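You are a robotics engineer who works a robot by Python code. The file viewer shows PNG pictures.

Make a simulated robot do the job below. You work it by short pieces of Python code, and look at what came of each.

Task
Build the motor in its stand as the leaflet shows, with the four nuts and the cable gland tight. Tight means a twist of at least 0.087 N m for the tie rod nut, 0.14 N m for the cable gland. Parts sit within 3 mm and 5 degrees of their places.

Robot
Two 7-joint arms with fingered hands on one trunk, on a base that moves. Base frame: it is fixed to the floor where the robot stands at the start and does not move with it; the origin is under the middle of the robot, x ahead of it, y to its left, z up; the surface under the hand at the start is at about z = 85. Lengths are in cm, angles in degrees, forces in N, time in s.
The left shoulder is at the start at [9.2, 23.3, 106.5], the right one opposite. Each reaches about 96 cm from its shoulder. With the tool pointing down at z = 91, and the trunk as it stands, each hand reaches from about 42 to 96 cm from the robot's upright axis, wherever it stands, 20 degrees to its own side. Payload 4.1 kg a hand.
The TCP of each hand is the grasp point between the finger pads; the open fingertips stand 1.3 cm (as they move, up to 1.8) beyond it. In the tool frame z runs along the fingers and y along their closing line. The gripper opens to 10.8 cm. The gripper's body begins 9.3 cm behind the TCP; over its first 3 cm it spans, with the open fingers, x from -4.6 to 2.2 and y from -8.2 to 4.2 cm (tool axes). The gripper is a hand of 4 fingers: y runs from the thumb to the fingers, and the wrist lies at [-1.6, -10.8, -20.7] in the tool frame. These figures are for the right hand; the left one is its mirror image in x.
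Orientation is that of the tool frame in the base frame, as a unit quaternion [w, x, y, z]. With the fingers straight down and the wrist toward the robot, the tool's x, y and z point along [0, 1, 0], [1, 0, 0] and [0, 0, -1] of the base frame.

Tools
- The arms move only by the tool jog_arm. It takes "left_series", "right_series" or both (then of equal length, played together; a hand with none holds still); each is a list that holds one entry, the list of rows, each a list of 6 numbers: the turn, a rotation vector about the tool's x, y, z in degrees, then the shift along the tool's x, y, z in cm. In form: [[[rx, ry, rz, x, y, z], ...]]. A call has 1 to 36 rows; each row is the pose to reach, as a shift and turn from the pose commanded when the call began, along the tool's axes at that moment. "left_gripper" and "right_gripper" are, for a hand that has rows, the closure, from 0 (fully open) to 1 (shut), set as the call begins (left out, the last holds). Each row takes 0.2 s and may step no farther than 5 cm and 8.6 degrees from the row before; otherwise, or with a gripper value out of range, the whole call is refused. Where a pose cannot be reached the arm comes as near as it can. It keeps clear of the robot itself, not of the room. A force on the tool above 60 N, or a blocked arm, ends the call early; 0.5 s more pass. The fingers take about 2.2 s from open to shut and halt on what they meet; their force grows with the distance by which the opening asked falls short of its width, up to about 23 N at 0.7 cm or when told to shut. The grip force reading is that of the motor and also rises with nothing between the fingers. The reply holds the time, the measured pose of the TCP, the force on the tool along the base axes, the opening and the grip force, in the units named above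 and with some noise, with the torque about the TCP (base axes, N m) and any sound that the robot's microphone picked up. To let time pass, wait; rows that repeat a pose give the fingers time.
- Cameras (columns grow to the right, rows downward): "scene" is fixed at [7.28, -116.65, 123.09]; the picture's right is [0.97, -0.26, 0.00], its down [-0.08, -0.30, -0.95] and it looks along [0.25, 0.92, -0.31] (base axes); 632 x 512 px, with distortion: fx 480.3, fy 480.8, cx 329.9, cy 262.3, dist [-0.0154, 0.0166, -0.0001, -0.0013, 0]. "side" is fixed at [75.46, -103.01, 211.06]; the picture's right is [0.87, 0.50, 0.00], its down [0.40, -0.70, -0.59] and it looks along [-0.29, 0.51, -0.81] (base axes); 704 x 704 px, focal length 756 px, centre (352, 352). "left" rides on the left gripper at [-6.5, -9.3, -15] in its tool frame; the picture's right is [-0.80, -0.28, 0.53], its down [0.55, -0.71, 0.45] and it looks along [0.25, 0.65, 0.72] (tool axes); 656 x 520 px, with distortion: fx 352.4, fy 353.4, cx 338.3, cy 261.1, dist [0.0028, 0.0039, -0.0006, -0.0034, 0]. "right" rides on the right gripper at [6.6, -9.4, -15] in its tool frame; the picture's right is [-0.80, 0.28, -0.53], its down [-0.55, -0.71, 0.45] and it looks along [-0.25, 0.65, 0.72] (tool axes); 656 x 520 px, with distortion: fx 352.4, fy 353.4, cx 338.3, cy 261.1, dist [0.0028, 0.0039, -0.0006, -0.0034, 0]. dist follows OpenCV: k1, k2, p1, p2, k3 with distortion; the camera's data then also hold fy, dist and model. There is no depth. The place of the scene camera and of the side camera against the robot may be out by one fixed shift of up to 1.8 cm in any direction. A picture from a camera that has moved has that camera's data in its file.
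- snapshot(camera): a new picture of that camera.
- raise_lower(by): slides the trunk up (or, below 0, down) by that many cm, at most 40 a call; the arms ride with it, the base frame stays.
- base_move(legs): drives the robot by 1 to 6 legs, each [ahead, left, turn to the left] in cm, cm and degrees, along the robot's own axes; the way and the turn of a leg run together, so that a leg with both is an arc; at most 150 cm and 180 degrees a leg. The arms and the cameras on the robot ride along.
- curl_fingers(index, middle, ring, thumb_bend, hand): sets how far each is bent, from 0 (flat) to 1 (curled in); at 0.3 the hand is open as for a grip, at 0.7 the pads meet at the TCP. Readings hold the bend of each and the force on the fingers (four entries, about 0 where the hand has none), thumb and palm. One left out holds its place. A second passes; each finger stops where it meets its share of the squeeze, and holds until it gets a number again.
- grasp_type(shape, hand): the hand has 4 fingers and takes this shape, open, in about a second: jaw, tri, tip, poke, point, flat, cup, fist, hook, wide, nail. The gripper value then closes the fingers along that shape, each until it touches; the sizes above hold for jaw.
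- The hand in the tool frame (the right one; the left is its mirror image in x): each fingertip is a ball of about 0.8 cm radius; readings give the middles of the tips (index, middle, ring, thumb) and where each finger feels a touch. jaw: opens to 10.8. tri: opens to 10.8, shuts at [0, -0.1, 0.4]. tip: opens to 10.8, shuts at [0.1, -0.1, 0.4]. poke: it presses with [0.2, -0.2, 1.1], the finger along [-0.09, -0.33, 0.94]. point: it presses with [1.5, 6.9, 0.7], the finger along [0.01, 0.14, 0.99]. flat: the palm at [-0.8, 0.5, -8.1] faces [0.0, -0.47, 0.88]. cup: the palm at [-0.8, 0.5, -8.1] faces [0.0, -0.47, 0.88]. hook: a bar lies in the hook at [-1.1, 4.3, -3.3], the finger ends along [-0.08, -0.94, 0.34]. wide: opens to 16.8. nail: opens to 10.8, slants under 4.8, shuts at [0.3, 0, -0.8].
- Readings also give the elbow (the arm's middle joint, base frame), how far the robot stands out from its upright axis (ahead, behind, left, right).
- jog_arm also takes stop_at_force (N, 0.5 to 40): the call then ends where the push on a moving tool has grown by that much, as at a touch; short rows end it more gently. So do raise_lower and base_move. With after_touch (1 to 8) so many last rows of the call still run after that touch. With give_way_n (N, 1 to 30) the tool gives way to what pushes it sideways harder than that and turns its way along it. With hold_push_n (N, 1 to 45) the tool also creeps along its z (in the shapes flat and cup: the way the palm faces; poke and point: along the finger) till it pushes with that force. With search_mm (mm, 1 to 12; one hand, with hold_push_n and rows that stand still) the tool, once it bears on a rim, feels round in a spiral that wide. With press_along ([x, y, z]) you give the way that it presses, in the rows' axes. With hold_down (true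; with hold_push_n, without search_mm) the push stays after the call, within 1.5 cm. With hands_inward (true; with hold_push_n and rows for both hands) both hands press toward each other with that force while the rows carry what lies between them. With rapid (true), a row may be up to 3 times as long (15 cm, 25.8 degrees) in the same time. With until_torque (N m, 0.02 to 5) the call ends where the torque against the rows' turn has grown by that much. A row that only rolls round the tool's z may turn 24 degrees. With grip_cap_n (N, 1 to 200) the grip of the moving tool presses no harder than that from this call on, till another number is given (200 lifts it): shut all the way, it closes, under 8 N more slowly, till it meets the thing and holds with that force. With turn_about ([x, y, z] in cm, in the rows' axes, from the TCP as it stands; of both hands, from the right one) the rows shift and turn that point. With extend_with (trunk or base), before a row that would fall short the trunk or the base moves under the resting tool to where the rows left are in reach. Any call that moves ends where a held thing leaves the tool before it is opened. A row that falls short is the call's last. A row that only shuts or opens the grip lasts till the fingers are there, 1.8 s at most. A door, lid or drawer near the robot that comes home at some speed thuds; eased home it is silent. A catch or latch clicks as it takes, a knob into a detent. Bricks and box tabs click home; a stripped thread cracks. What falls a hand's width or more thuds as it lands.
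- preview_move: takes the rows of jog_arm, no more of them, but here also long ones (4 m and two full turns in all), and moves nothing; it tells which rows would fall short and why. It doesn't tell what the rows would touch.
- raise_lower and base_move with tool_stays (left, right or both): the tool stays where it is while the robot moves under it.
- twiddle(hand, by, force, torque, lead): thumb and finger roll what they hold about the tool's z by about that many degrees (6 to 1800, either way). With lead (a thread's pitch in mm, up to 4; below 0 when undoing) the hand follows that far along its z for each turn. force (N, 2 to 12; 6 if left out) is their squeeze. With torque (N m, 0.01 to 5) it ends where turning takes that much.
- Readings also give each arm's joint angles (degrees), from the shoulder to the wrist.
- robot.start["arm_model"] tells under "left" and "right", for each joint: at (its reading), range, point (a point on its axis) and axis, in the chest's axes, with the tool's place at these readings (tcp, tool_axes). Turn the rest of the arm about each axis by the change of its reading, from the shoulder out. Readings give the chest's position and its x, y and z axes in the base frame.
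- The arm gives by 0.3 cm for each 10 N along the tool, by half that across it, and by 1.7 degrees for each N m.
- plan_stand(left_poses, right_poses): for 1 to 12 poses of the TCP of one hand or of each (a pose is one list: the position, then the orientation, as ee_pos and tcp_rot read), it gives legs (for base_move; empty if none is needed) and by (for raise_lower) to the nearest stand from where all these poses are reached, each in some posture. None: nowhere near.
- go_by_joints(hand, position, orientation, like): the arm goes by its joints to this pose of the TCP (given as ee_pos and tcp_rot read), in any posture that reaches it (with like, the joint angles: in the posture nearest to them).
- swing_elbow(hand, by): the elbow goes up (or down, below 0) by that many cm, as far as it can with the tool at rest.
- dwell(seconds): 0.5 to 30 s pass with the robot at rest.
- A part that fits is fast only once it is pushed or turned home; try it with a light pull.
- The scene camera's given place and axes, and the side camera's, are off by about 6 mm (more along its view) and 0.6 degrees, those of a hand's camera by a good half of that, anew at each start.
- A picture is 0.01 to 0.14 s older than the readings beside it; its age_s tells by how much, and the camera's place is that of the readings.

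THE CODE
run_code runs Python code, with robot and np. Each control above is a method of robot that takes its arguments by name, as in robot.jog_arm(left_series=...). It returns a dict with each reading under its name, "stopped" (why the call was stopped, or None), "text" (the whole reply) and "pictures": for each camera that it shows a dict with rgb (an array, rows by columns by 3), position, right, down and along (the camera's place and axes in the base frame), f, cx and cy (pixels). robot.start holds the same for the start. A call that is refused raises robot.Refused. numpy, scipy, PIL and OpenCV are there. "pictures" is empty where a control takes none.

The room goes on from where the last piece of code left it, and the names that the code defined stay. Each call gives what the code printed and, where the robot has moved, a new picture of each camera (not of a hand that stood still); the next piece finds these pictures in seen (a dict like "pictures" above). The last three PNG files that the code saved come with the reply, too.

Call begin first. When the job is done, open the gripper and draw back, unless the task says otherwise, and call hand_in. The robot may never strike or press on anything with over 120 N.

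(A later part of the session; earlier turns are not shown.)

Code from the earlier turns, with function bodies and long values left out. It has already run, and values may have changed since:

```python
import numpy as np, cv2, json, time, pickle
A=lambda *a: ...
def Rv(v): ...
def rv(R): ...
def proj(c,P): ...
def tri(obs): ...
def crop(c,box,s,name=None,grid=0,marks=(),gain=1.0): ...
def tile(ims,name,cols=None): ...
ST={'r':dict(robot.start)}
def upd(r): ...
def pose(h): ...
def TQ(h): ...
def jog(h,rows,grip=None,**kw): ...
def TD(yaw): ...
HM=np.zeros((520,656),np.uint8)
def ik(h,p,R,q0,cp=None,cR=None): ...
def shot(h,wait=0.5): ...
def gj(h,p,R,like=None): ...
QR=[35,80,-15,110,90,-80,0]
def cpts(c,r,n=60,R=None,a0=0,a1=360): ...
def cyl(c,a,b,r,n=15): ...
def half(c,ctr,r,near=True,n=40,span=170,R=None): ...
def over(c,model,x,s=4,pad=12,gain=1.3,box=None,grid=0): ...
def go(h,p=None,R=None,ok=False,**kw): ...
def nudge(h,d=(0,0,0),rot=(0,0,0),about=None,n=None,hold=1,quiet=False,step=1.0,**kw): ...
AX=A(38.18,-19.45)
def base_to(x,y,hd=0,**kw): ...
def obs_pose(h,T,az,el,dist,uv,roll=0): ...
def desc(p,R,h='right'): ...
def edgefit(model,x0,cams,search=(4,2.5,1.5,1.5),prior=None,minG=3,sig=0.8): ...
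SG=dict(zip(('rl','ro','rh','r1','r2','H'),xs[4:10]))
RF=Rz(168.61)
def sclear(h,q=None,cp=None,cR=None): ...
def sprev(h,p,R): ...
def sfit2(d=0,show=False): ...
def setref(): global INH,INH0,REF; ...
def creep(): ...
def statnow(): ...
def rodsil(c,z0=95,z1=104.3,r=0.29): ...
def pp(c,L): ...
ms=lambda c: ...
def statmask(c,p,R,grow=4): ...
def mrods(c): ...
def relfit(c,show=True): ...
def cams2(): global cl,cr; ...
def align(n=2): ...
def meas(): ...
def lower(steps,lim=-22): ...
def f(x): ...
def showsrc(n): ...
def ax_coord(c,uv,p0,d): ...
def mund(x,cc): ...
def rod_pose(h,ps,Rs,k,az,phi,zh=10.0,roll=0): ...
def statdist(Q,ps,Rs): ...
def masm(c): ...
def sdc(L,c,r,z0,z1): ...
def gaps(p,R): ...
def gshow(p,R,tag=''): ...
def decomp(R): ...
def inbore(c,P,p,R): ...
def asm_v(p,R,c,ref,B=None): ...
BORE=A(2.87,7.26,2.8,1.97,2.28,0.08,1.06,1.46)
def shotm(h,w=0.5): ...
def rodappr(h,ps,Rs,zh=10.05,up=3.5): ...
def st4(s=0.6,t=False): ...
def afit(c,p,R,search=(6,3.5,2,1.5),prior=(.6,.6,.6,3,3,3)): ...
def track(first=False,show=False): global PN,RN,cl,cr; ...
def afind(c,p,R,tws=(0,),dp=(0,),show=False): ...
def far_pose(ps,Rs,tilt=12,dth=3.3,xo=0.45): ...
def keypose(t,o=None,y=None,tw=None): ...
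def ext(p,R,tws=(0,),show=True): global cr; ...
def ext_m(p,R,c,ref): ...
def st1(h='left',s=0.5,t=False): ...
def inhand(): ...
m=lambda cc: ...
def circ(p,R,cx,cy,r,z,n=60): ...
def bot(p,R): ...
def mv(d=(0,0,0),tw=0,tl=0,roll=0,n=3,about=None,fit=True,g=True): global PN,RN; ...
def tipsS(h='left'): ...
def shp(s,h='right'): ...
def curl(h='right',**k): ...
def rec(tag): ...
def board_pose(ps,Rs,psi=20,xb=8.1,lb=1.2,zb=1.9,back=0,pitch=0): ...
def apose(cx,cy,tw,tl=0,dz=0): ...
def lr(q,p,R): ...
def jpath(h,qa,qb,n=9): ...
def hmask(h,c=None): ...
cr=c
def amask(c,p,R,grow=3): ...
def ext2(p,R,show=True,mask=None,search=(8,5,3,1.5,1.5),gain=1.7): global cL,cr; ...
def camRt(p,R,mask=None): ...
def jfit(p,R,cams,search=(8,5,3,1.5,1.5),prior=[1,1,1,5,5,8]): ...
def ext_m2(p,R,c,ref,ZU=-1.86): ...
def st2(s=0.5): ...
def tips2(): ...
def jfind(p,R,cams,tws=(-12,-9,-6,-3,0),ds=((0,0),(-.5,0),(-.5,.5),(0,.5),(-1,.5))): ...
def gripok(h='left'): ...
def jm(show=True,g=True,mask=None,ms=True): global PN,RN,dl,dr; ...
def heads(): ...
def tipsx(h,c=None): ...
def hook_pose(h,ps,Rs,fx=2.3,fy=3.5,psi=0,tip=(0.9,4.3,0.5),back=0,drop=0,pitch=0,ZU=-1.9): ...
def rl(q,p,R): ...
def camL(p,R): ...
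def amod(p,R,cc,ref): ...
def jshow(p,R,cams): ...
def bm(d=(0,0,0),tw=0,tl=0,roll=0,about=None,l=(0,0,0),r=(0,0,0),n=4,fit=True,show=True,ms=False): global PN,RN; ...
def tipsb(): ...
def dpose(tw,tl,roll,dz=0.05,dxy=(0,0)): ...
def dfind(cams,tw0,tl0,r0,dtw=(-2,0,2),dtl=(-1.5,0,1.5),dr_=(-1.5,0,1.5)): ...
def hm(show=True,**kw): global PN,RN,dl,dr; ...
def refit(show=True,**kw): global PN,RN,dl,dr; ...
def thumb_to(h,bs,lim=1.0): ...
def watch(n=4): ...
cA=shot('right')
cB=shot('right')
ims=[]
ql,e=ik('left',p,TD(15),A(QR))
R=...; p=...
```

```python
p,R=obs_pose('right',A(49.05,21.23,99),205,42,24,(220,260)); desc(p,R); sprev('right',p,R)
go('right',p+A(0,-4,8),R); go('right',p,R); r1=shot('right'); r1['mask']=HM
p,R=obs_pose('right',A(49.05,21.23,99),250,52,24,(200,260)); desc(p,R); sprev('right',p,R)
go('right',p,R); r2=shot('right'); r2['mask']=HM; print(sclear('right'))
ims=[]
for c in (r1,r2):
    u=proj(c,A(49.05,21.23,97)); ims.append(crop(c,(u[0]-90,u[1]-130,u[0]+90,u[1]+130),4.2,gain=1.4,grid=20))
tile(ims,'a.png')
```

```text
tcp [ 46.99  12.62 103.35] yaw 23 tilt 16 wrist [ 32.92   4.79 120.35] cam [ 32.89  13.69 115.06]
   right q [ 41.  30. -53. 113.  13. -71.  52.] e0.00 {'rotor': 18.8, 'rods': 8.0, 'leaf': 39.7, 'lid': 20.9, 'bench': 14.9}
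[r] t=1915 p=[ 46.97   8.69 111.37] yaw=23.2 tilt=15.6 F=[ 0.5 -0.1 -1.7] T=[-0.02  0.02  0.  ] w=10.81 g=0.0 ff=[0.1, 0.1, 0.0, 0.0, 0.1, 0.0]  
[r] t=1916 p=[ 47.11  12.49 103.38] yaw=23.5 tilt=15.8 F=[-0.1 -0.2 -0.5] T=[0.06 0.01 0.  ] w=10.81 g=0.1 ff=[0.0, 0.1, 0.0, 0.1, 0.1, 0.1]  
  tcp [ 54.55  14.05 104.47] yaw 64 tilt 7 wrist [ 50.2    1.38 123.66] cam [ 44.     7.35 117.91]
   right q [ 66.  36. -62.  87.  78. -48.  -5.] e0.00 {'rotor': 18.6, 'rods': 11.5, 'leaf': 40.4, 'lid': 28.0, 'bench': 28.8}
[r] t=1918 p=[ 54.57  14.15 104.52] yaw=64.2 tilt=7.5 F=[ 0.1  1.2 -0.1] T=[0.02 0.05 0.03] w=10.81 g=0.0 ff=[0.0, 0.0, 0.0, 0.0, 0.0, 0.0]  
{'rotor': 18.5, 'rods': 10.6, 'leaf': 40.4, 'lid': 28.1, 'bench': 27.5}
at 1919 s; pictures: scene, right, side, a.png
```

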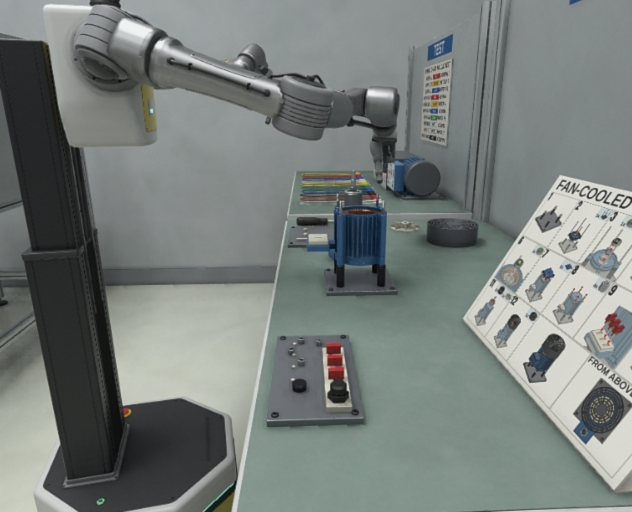

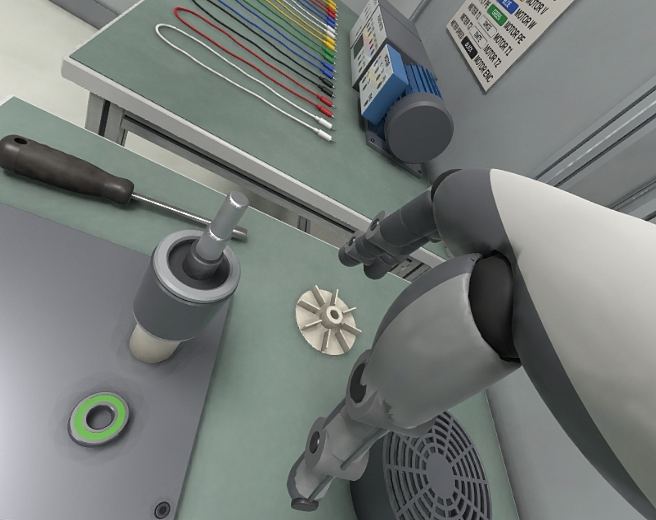

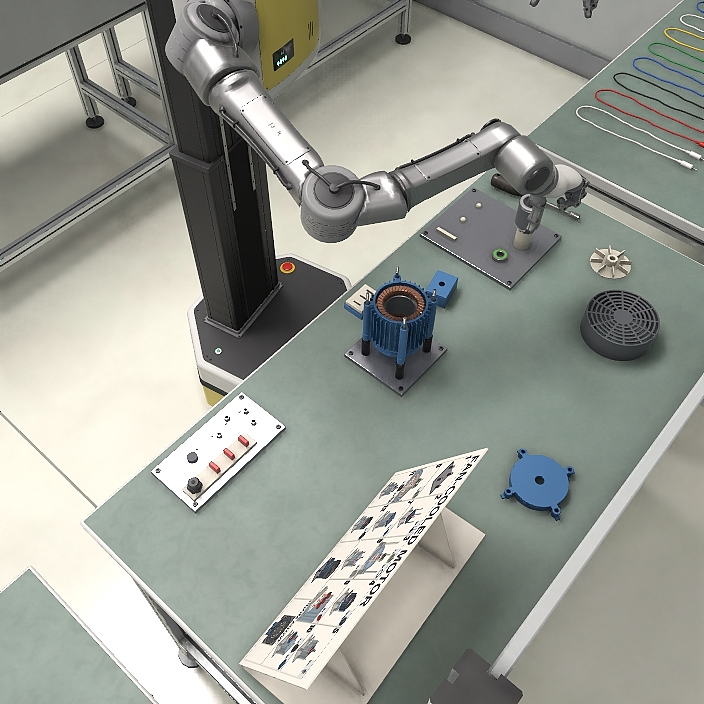

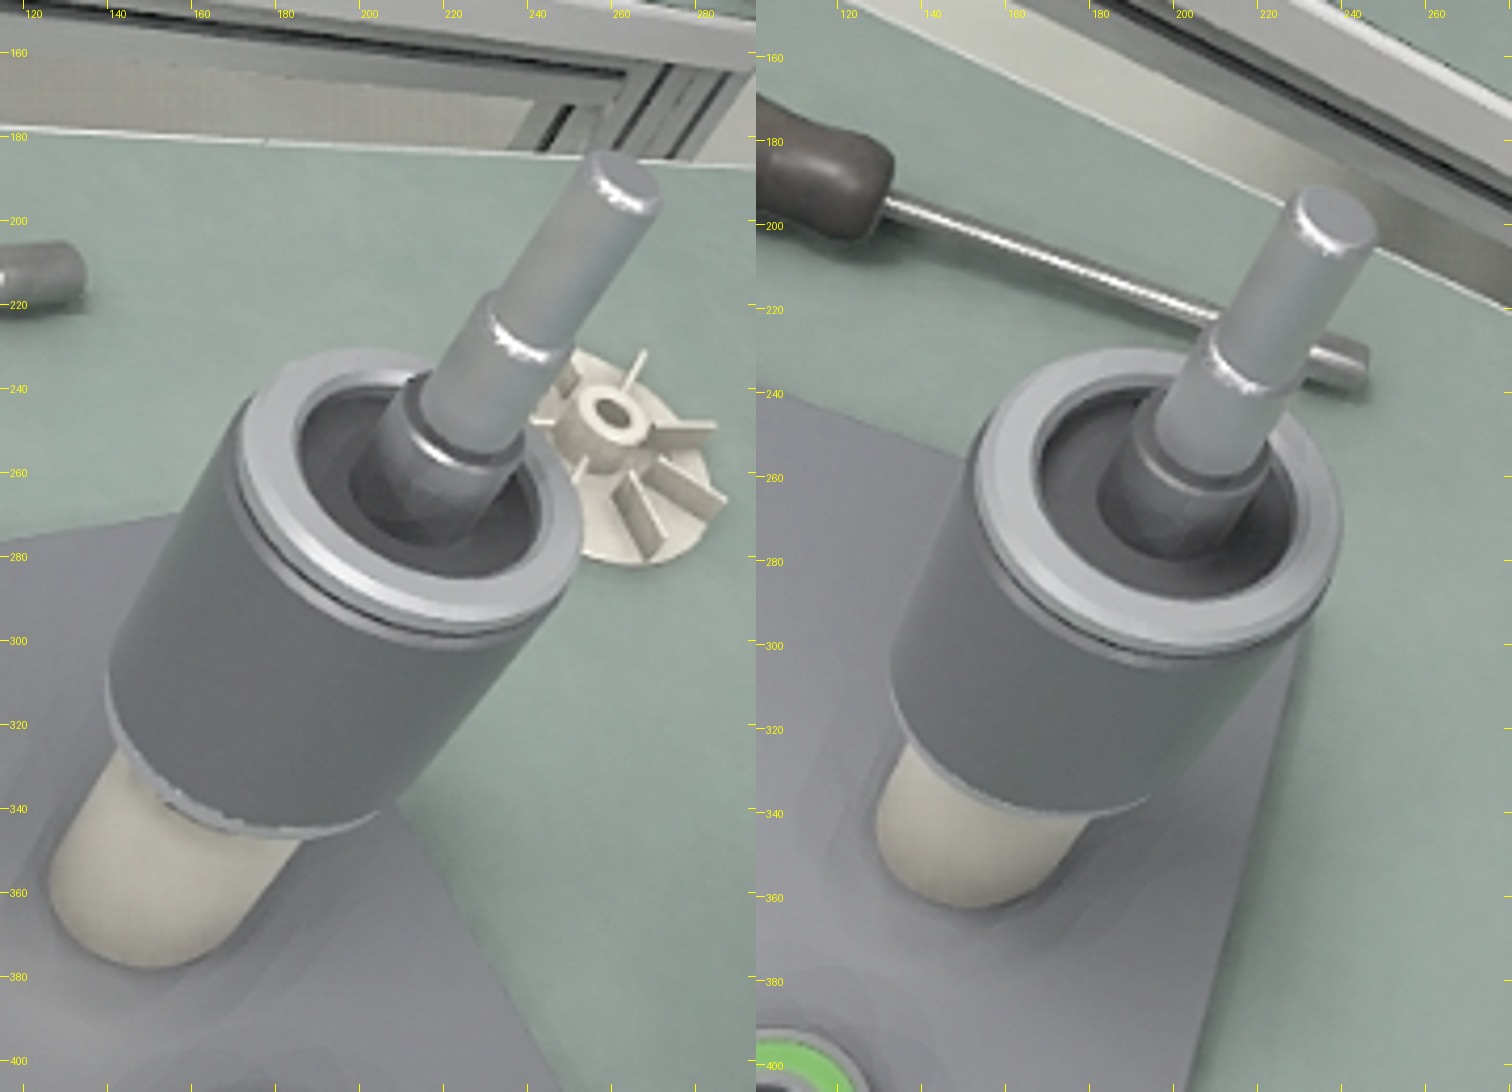

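```python
for a,b in (((263,190),(237,198)),((240,225),(218,231)),((225,247),(207,252)),((213,262),(198,263))):
    print(tri([(r1,a),(r2,b)]))
def rot_m(p,R,c,g):
    # p: centre of the end ring's top face
    ax=R[:,2]; P=lambda z:p+ax*z
    o=[cpts(P(g[0]),g[1]-0.05,14,R)]
    o+=cyl(c,P(g[2]+0.4),P(g[0]-0.2),g[1],10)
    o+=[half(c,P(g[2]),g[3]-0.03,True,12,170,R)]+cyl(c,P(g[4]+0.4),P(g[2]-0.2),g[3],6)
    o+=[half(c,P(g[4]),g[5]-0.03,True,14,170,R),half(c,P(0),g[6],True,30,250,R)]
    o+=cyl(c,P(g[8]+0.3),P(-0.9),g[7],16)+[half(c,P(g[8]),g[7],True,24,160,R)]
    return o
G0=A(6.2,0.6,3.1,0.75,1.2,1.0,1.85,2.7,-5.9)
p0=A(49.05,21.23,98.6)
m=lambda x,c:rot_m(p0+x[:3],Rv([x[3],x[4],0]),c,G0+x[5:])
x,inf=edgefit(m,np.zeros(14),[r1,r2],search=(6,4,2.5,1.5,1.5),prior=[1,1,1,3,3]+[.5,.1,.5,.1,.5,.2,.2,.2,.5]); print(p0+x[:3],x[3:5],G0+x[5:],inf)
tile([over(c,m,x,4.5) for c in (r1,r2)],'a.png')
```

```text
(array([ 49.03,  21.28, 105.04]), array([0.08, 0.06]))
(array([ 49.04,  21.25, 102.19]), array([0.36, 0.35]))
(array([ 49.12,  21.28, 100.05]), array([0.8, 0.8]))
(array([49.01, 21.37, 98.56]), array([0.16, 0.15]))
[49.11 21.28 98.69] [-0.02  0.04] [ 6.34  0.59  3.51  0.74  1.5   1.01  1.91  2.73 -5.79] used 303/316 med 0.19px in 0.84
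at 1919 s; pictures: a.png
```

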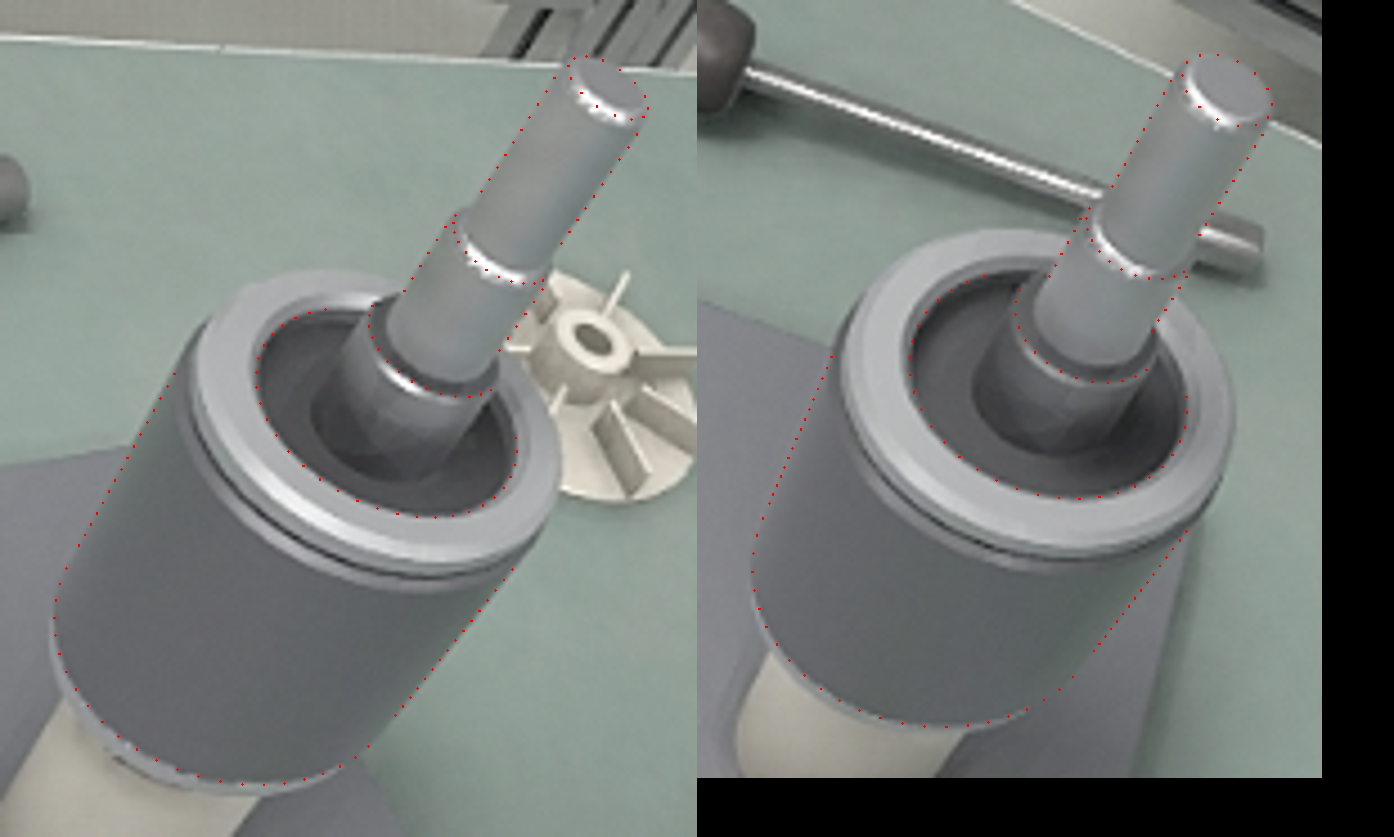

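```python
PRo=A(49.11,21.28,98.69); GR=G0+x[5:]
go('right',A(52,16,110),TD(45))
go('right',A(49.1,21.3,110),TD(35))
for g in (0.6,0.75,0.85,0.9):
    r=jog('right',[[0]*6]*2,grip=g); print(g,r['right_gripper_width'],r['right_fingertips'],r['right_bend'])
print(sclear('right'),ST['r']['right_joint angles'])
```

```text
[r] t=1920 p=[ 51.85  16.02 110.05] yaw=45.1 tilt=0.5 F=[ 0.6 -0.8  0. ] T=[ 0.   -0.02  0.02] w=10.81 g=0.0 ff=[0.1, 0.0, 0.0, 0.0, 0.1, 0.0]  
[r] t=1921 p=[ 49.14  21.17 109.96] yaw=35.1 tilt=0.6 F=[-0.9 -0.5  0.1] T=[ 0.   -0.01  0.02] w=10.81 g=0.1 ff=[0.0, 0.0, 0.0, 0.0, 0.0, 0.1]  
0.6 4.25 [[0.97, 2.91, 0.42], [-0.93, 2.92, 0.4], [-2.62, -0.8, -6.03], [-0.15, -3.0, 0.3]] [0.54, 0.54, 0.95, 0.55]
0.75 2.81 [[1.04, 2.06, 0.35], [-0.92, 2.15, 0.39], [-2.7, -0.64, -5.91], [-0.08, -2.17, 0.28]] [0.6, 0.6, 0.95, 0.59]
0.85 1.58 [[0.73, 0.83, 0.18], [-0.9, 0.94, 0.23], [-2.69, -0.66, -6.38], [0.21, -0.57, -0.1]] [0.71, 0.7, 0.97, 0.63]
0.9 0.98 [[1.0, 1.28, 0.42], [-0.94, 1.21, 0.47], [-2.79, -0.76, -6.02], [0.1, -1.32, 0.38]] [0.66, 0.66, 0.95, 0.66]
{'rotor': 19.5, 'rods': 11.8, 'leaf': 42.5, 'lid': 28.6, 'bench': 29.2} [69.7, 28.4, -63.1, 100.3, 48.6, -72.4, 48.7]
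at 1927 s; pictures: scene, right, side
```

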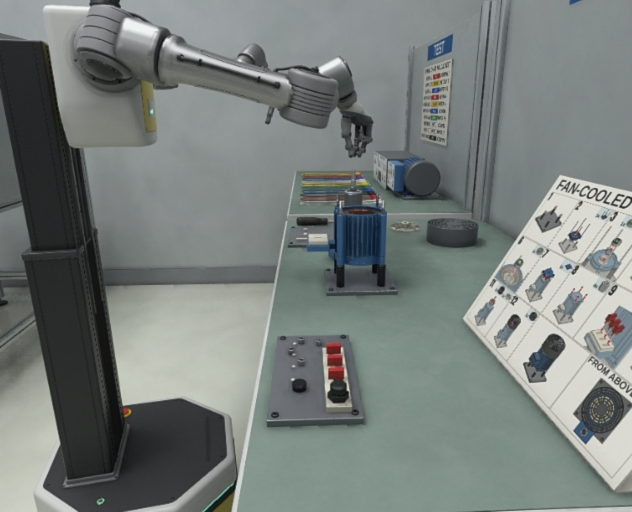

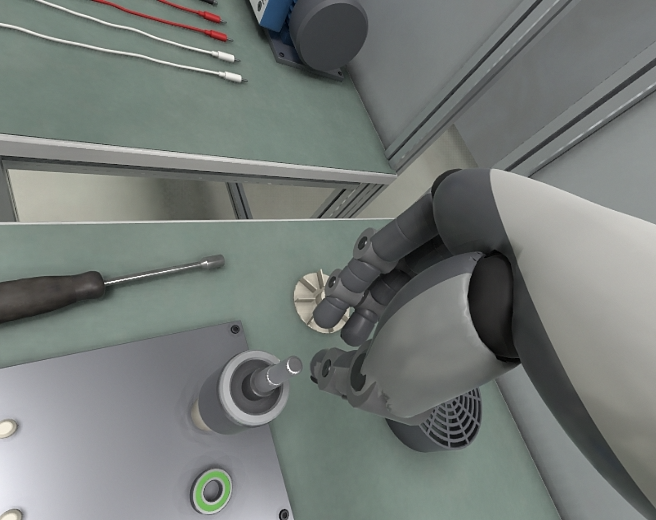

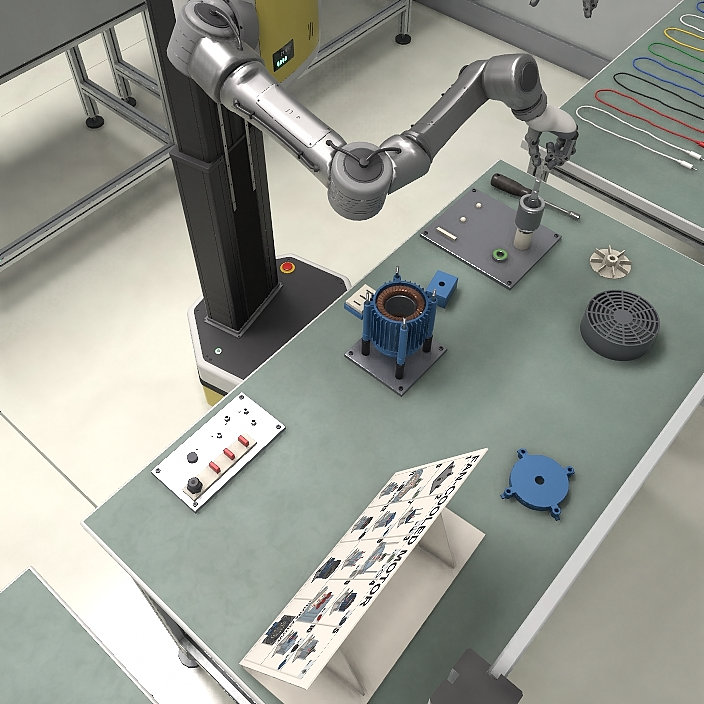

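```python
jog('right',[[0]*6]*2,grip=0.62)
R=TD(35); T=A(PRo[0],PRo[1],101.55)-R@A(0.05,0.15,0)
go('right',T+A(0,0,3),R); go('right',T,R,step=1.0)
def seeR(p=None,R=None,show=True,h='right',search=(7,4,2.5,1.5)):
    global PRo,RRo,cr
    c=shot(h,0.5); c['mask']=hmask(c) if 'hmask' in globals() else None; cr=c
    p=PRo if p is None else p; R=RRo if R is None else R
    m=lambda x,cc:rot_m(p+x[:3],Rv([x[3],x[4],0])@R,cc,GR)[3:] 
    x,inf=edgefit(m,np.zeros(5),[c],search=search,prior=[.5,.5,.5,3,3]); PRo=p+x[:3]; RRo=Rv([x[3],x[4],0])@R
    tp,tR=pose(h); print('   rotor',PRo.round(2),'tilt',rv(RRo)[:2].round(1),'in tool',((PRo-tp)@tR).round(2),inf)
    if show: over(c,m,x,4.5,pad=40).save('a.png')
RRo=np.eye(3)
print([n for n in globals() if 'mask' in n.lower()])
c=shot('right'); crop(c,(100,200,420,480),3.5,'a.png',grid=20,gain=1.4,marks=[proj(c,a) for a,b in rot_m(PRo,RRo,c,GR)])
```

```text
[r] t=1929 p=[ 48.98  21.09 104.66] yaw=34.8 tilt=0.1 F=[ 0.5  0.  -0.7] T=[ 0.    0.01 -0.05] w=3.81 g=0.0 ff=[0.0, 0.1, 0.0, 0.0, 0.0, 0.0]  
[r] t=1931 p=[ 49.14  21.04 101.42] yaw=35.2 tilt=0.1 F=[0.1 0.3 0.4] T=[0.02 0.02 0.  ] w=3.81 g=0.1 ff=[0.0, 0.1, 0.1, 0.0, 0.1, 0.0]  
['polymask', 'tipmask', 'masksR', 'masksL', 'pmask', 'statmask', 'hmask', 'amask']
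at 1931 s; pictures: scene, right, side, a.png
```

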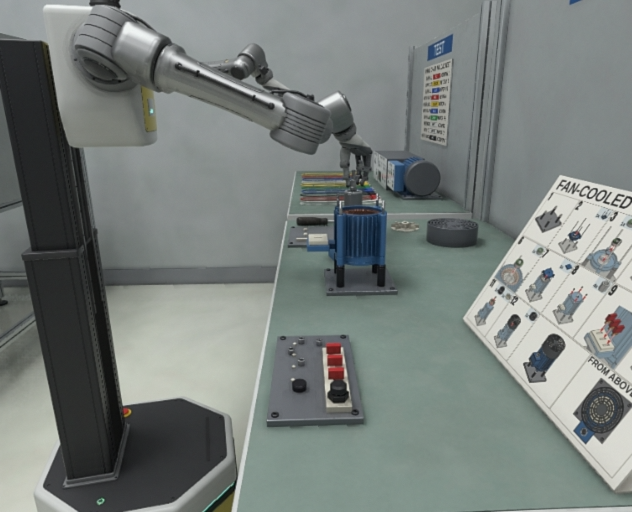

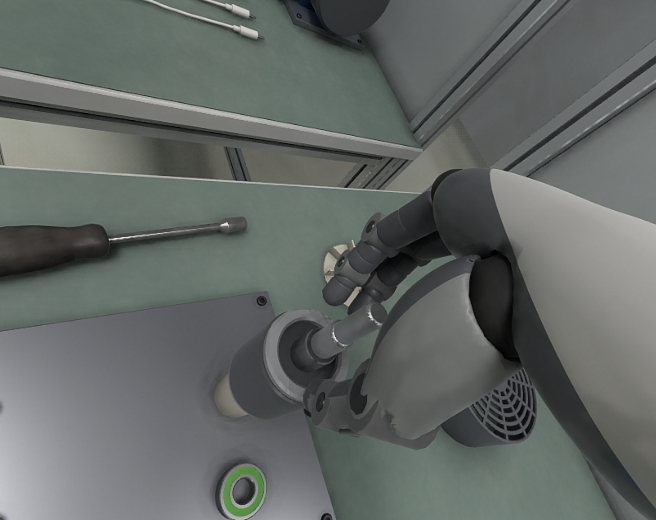

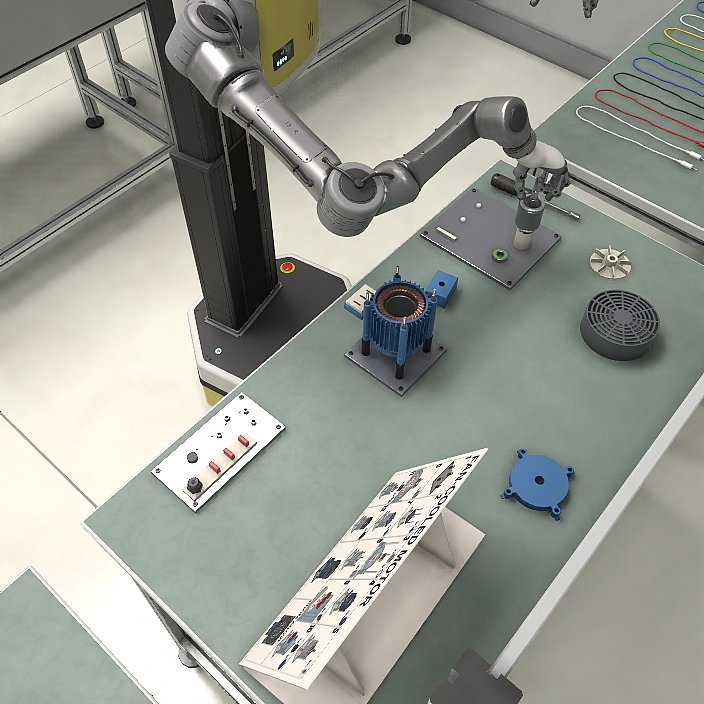

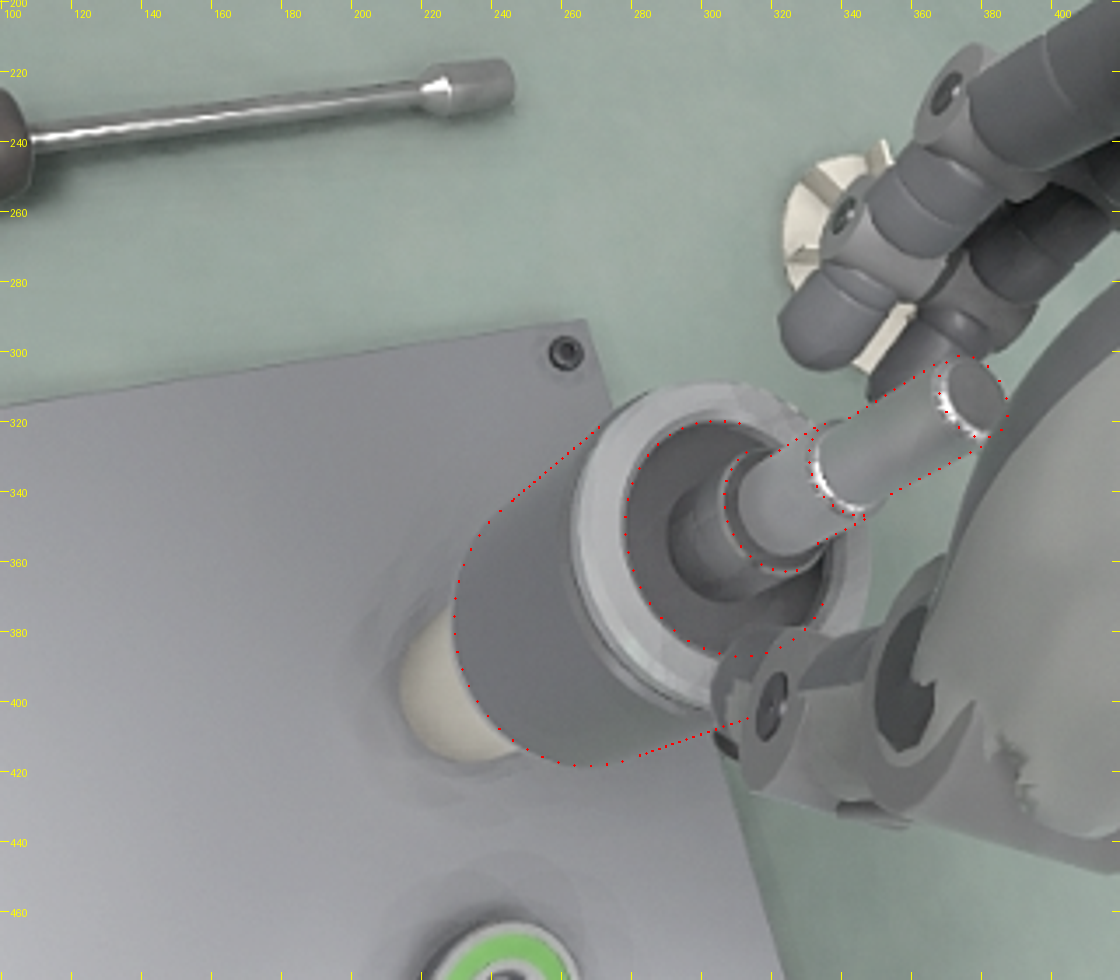

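```python
def rep(h='right',s=0.8):
    r=upd(robot.dwell(seconds=s)); print('  F',r[h+'_mean force'],'T',TQ(h),'w',r[h+'_gripper_width'],'g',r[h+'_grip_force'],'ff',r[h+'_finger forces'],'\n     tips',r[h+'_fingertips'],'touch',r[h+'_touch']); return A(r[h+'_mean force'])
rep()
jog('right',[[0]*6]*3,grip=1.0,grip_cap_n=7); rep(s=1.0)
jog('right',[[0]*6]*3,grip=1.0,grip_cap_n=14); rep(s=1.0)
jog('right',[[0]*6]*3,grip=1.0,grip_cap_n=200); rep(s=1.0); rep(s=1.0)
c=shot('right'); crop(c,(100,200,420,480),3.5,'a.png',grid=20,gain=1.4,marks=[proj(c,a) for a,b in rot_m(PRo,RRo,c,GR)])
```

```text
Traceback (most recent call last):
  File "code344", line 3, in <module>
    rep()
    ~~~^^
  File "code344", line 2, in rep
    r=upd(robot.dwell(seconds=s)); print('  F',r[h+'_mean force'],'T',TQ(h),'w',r[h+'_gripper_width'],'g',r[h+'_grip_force'],'ff',r[h+'_finger forces'],'\n     tips',r[h+'_fingertips'],'touch',r[h+'_touch']); return A(r[h+'_mean force'])
                                                                                                                                                                                                 ~^^^^^^^^^^^^
KeyError: 'right_touch'
at 1932 s; pictures: scene, side
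```

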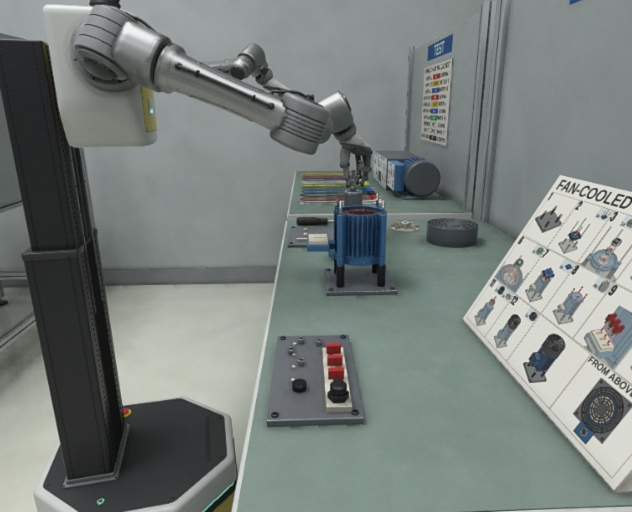

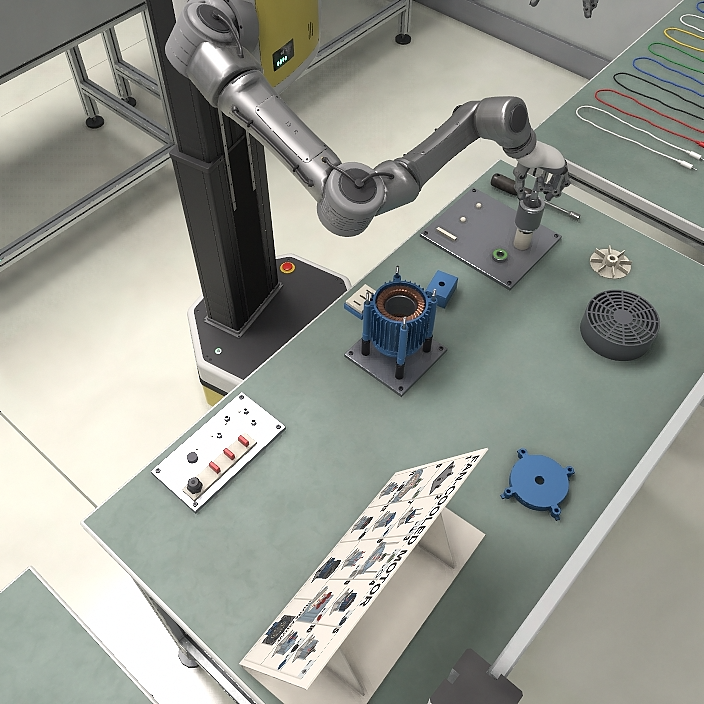

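```python
def rep(h='right',s=0.8):
    r=upd(robot.dwell(seconds=s)); print('  F',r[h+'_mean force'],'T',TQ(h),'w',r[h+'_gripper_width'],'g',r[h+'_grip_force'],'ff',r[h+'_finger forces'],'\n     tips',r[h+'_fingertips'],'touch',r.get(h+'_touch')); return A(r[h+'_mean force'])
rep()
jog('right',[[0]*6]*3,grip=1.0,grip_cap_n=7); rep(s=1.0)
jog('right',[[0]*6]*3,grip=1.0,grip_cap_n=14); rep(s=1.0)
jog('right',[[0]*6]*3,grip=1.0,grip_cap_n=200); rep(s=1.0); rep(s=1.0)
c=shot('right'); crop(c,(100,200,420,480),3.5,'a.png',grid=20,gain=1.4,marks=[proj(c,a) for a,b in rot_m(PRo,RRo,c,GR)])
```

```text
F [-0.1, 0.04, 0.0] T [ 0.01 -0.04  0.  ] w 3.81 g 0.1 ff [0.0, 0.0, 0.0, 0.0, 0.1, 0.1] 
     tips [[0.91, 2.81, 0.38], [-0.83, 2.85, 0.54], [-2.79, -0.76, -6.02], [-0.19, -2.78, 0.35]] touch None
  F [-0.84, -0.89, 0.51] T [-0.02  0.02  0.01] w 0.49 g 7.2 ff [5.0, 2.2, 0.1, 0.0, 6.2, 0.0] 
     tips [[0.88, 1.27, 0.51], [-0.99, 0.63, 0.43], [-2.66, -0.48, -7.14], [0.08, -1.13, 0.25]] touch [[0.6, 0.89, 0.46], [-0.41, 0.35, 0.41], None, [0.14, -0.51, 0.31]]
  F [-1.52, -3.24, 0.74] T [-0.01  0.01  0.  ] w 0.25 g 14.4 ff [11.3, 8.0, 0.1, 0.0, 13.9, 0.0] 
     tips [[0.97, 1.27, 0.44], [-0.84, 0.35, 0.32], [-2.66, -0.48, -7.14], [0.16, -0.99, 0.35]] touch [[0.74, 0.91, 0.42], [-0.37, 0.32, 0.22], None, [0.15, -0.35, 0.34]]
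  F [-2.56, -2.84, 0.42] T [ 0.02 -0.02 -0.12] w 0.23 g 23.0 ff [17.9, 0.5, 0.1, 0.0, 20.6, 0.0] 
     tips [[0.72, 1.48, 0.55], [-1.0, 0.19, 0.2], [-2.66, -0.48, -7.14], [0.06, -0.88, 0.3]] touch [[0.63, 0.99, 0.51], [-0.41, 0.03, 0.19], None, [0.2, -0.4, 0.32]]
  F [-3.15, -3.98, 0.48] T [0.04 0.03 0.05] w 0.15 g 22.9 ff [14.8, 0.0, 0.0, 0.1, 20.8, 0.0] 
     tips [[0.97, 1.34, 0.5], [-1.08, -0.46, -0.02], [-2.66, -0.48, -7.14], [0.06, -0.88, 0.3]] touch [[0.74, 0.85, 0.52], None, None, [0.11, -0.41, 0.35]]
at 1942 s; pictures: scene, right, side, a.png
```

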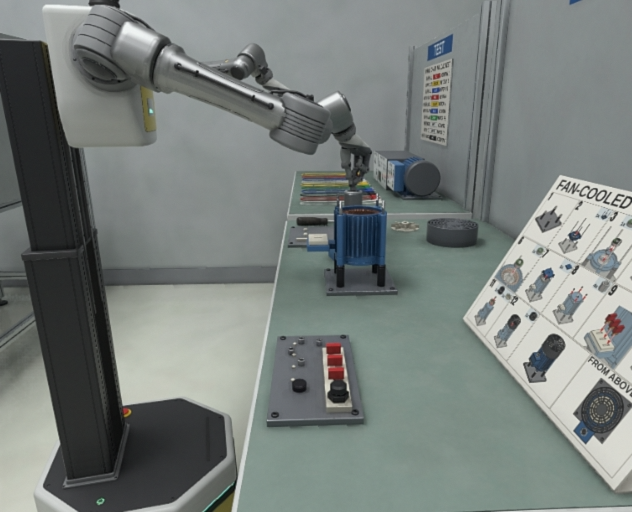

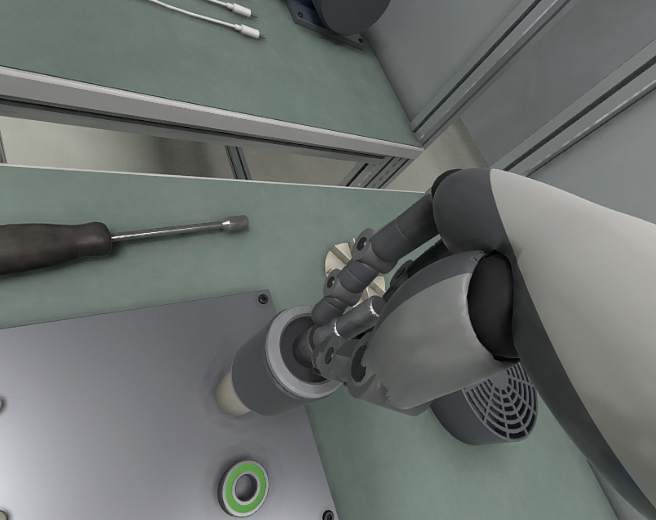

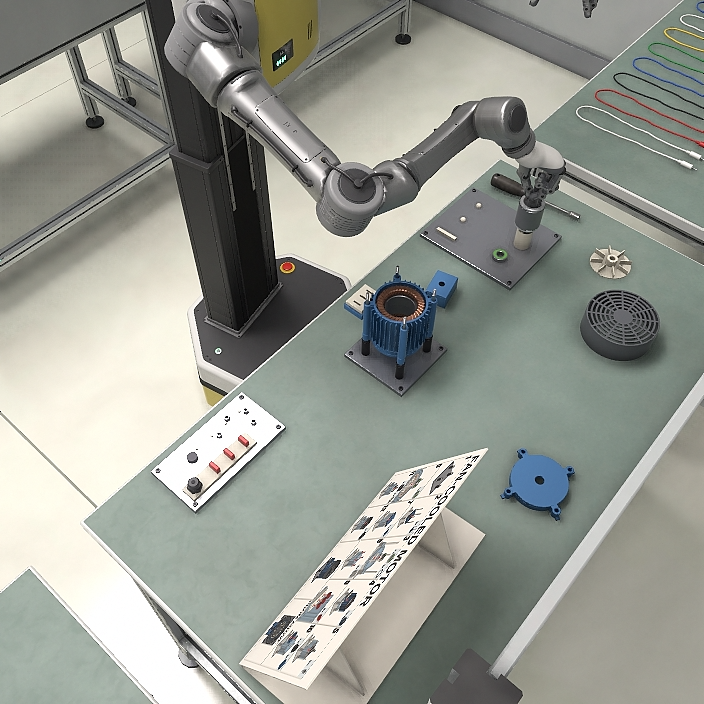

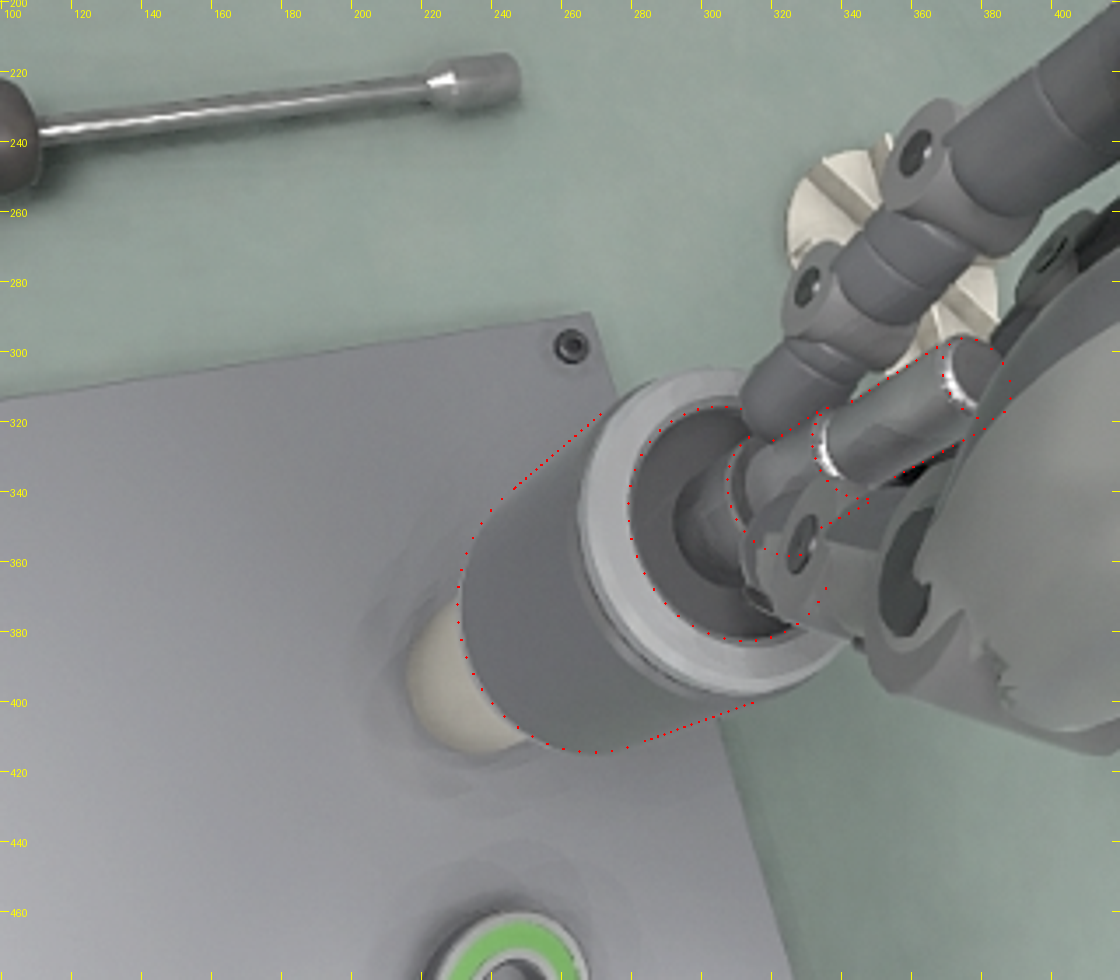

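```python
nudge('right',(-0.1,-0.12,0),quiet=True); rep()
for k in range(4):
    nudge('right',(0,0,0.35),n=2,quiet=True); rep()
c=shot('right'); crop(c,(100,200,420,480),3.5,'a.png',grid=20,gain=1.4,marks=[proj(c,a) for a,b in rot_m(PRo,RRo,c,GR)]); print(pose('right')[0])
```

```text
F [-5.24, -0.8, 0.19] T [ 0.14  0.12 -0.03] w 0.0 g 22.6 ff [18.0, 23.3, 0.0, 0.0, 20.2, 0.0] 
     tips [[1.25, 0.85, 0.41], [-1.0, -0.42, -0.06], [-2.66, -0.48, -7.14], [0.12, -0.75, 0.17]] touch [[0.85, 0.77, 0.4], [-0.48, 0.53, -0.47], None, [0.03, -0.23, 0.22]]
  F [-12.39, -1.79, -4.62] T [0.01 0.07 0.03] w 0.0 g 23.3 ff [13.0, 8.6, 0.0, 0.1, 18.0, 0.0] 
     tips [[0.99, 0.5, 0.21], [-1.21, -0.4, 0.08], [-2.66, -0.48, -7.14], [0.2, -0.33, 0.22]] touch [[0.51, 0.81, -0.03], [-0.81, 0.67, -0.53], None, [0.0, 0.26, 0.17]]
  F [-14.37, -2.22, -9.17] T [-0.04  0.12  0.03] w 0.0 g 23.0 ff [12.0, 7.7, 0.1, 0.1, 18.7, 0.0] 
     tips [[0.89, 0.43, 0.26], [-1.21, -0.4, 0.08], [-2.66, -0.48, -7.14], [0.2, -0.33, 0.22]] touch [[0.53, 0.79, -0.09], [-0.99, 0.69, -0.51], None, [0.17, 0.18, 0.22]]
  F [-15.63, -1.35, -4.04] T [0.01 0.06 0.02] w 0.0 g 22.8 ff [0.5, 0.2, 0.0, 0.0, 21.9, 0.1] 
     tips [[0.9, 0.23, 0.18], [-1.14, -0.56, -0.18], [-2.66, -0.48, -7.14], [0.17, -0.22, 0.23]] touch [[0.28, 1.2, -1.12], [-0.93, 1.13, -0.99], None, [0.1, 0.24, 0.21]]
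  F [-12.88, -0.38, -0.33] T [0.02 0.06 0.03] w 0.0 g 23.2 ff [0.9, 2.2, 0.0, 0.1, 0.1, 0.0] 
     tips [[0.81, 0.28, 0.34], [-1.12, -0.74, -0.17], [-2.66, -0.48, -7.14], [0.2, -0.11, 0.06]] touch [[0.27, 1.23, -1.2], [-0.94, 1.1, -0.98], None, None]
[ 48.55  21.   102.84]
at 1952 s; pictures: scene, right, side, a.png
```

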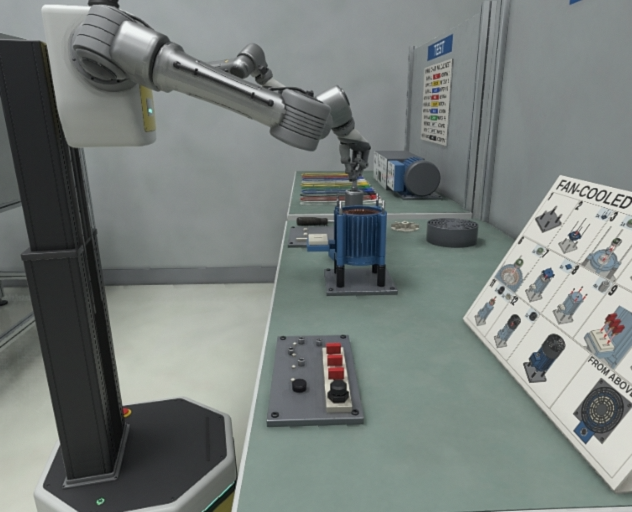

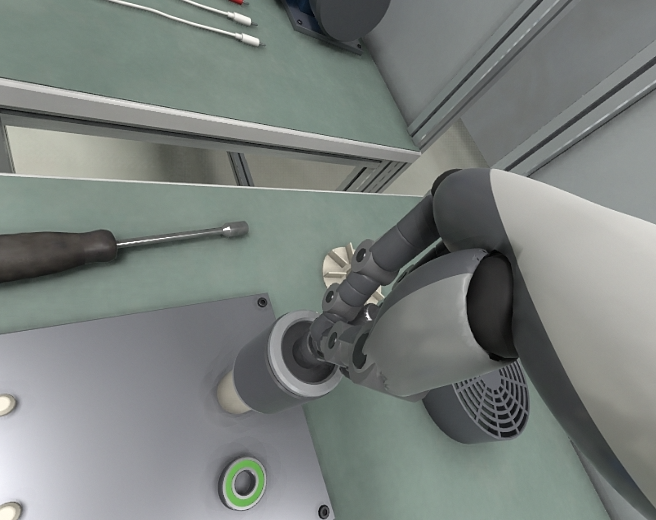

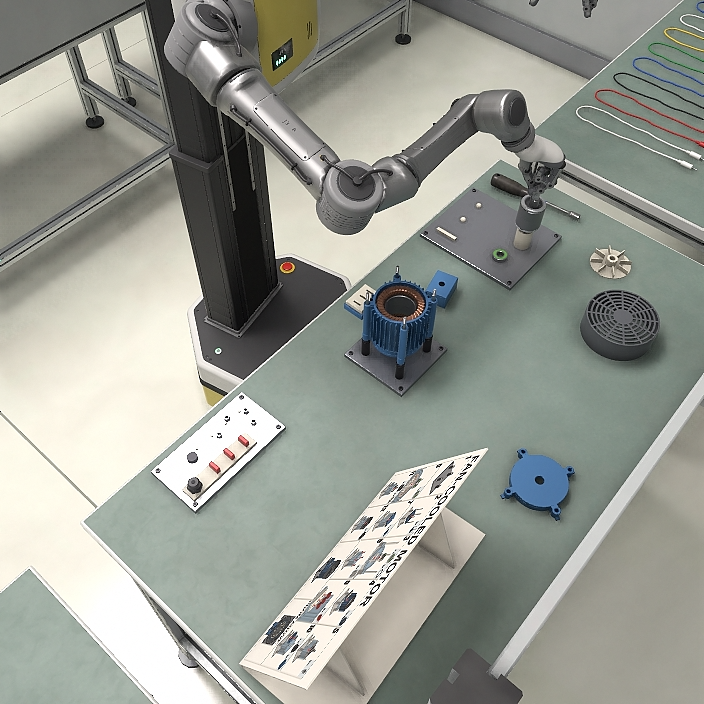

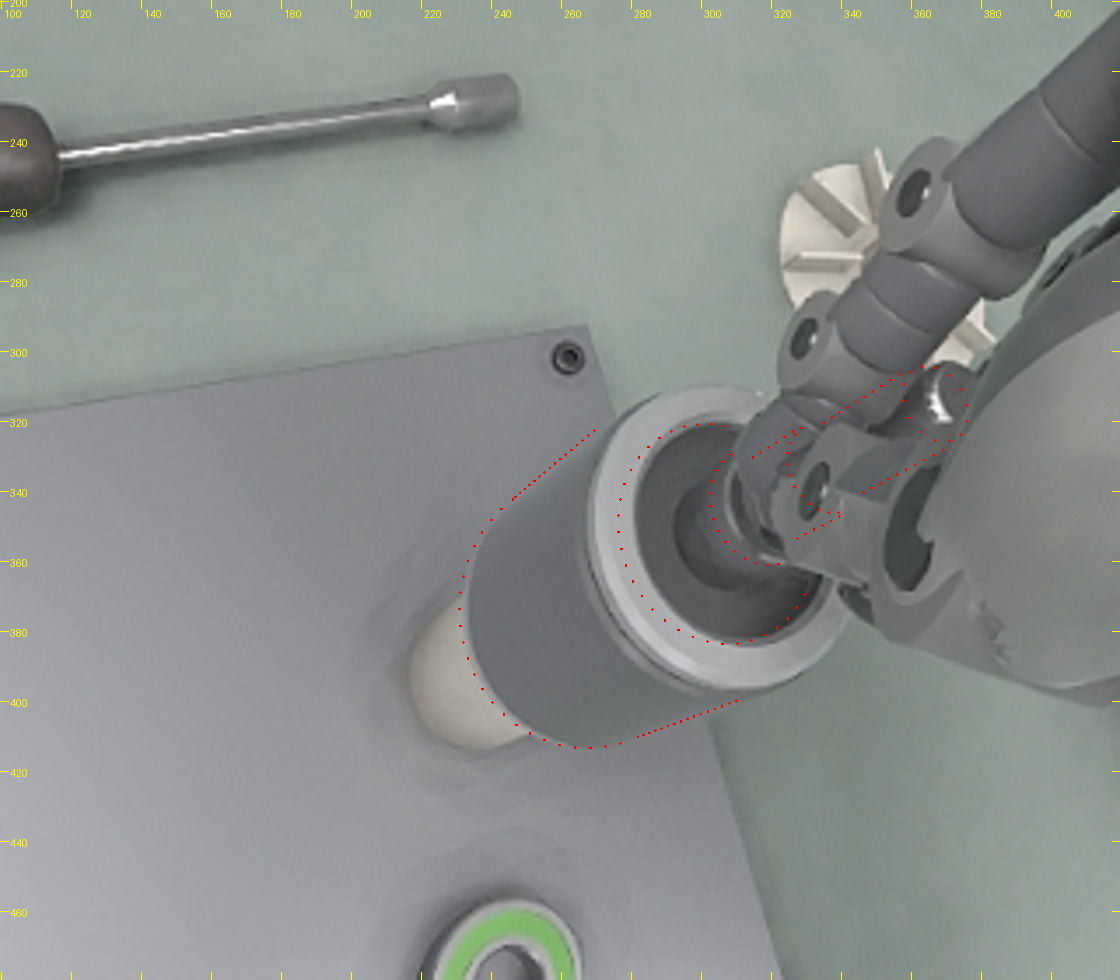

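```python
jog('right',[[0]*6]*4,grip=0.62); rep(); rep()
c=shot('right'); crop(c,(100,200,420,480),3.5,'a.png',grid=20,gain=1.4,marks=[proj(c,a) for a,b in rot_m(PRo,RRo,c,GR)]); print(pose('right')[0]); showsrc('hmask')
```

```text
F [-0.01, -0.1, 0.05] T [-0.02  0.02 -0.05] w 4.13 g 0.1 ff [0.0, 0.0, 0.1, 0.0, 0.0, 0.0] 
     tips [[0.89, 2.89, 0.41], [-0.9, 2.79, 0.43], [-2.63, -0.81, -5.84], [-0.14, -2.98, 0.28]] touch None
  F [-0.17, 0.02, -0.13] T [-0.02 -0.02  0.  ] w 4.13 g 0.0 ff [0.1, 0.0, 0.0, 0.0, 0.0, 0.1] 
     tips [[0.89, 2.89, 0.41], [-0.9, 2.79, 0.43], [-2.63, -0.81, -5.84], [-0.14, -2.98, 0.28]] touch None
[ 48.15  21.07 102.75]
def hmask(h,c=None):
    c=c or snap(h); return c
at 1957 s; pictures: scene, right, side, a.png
```

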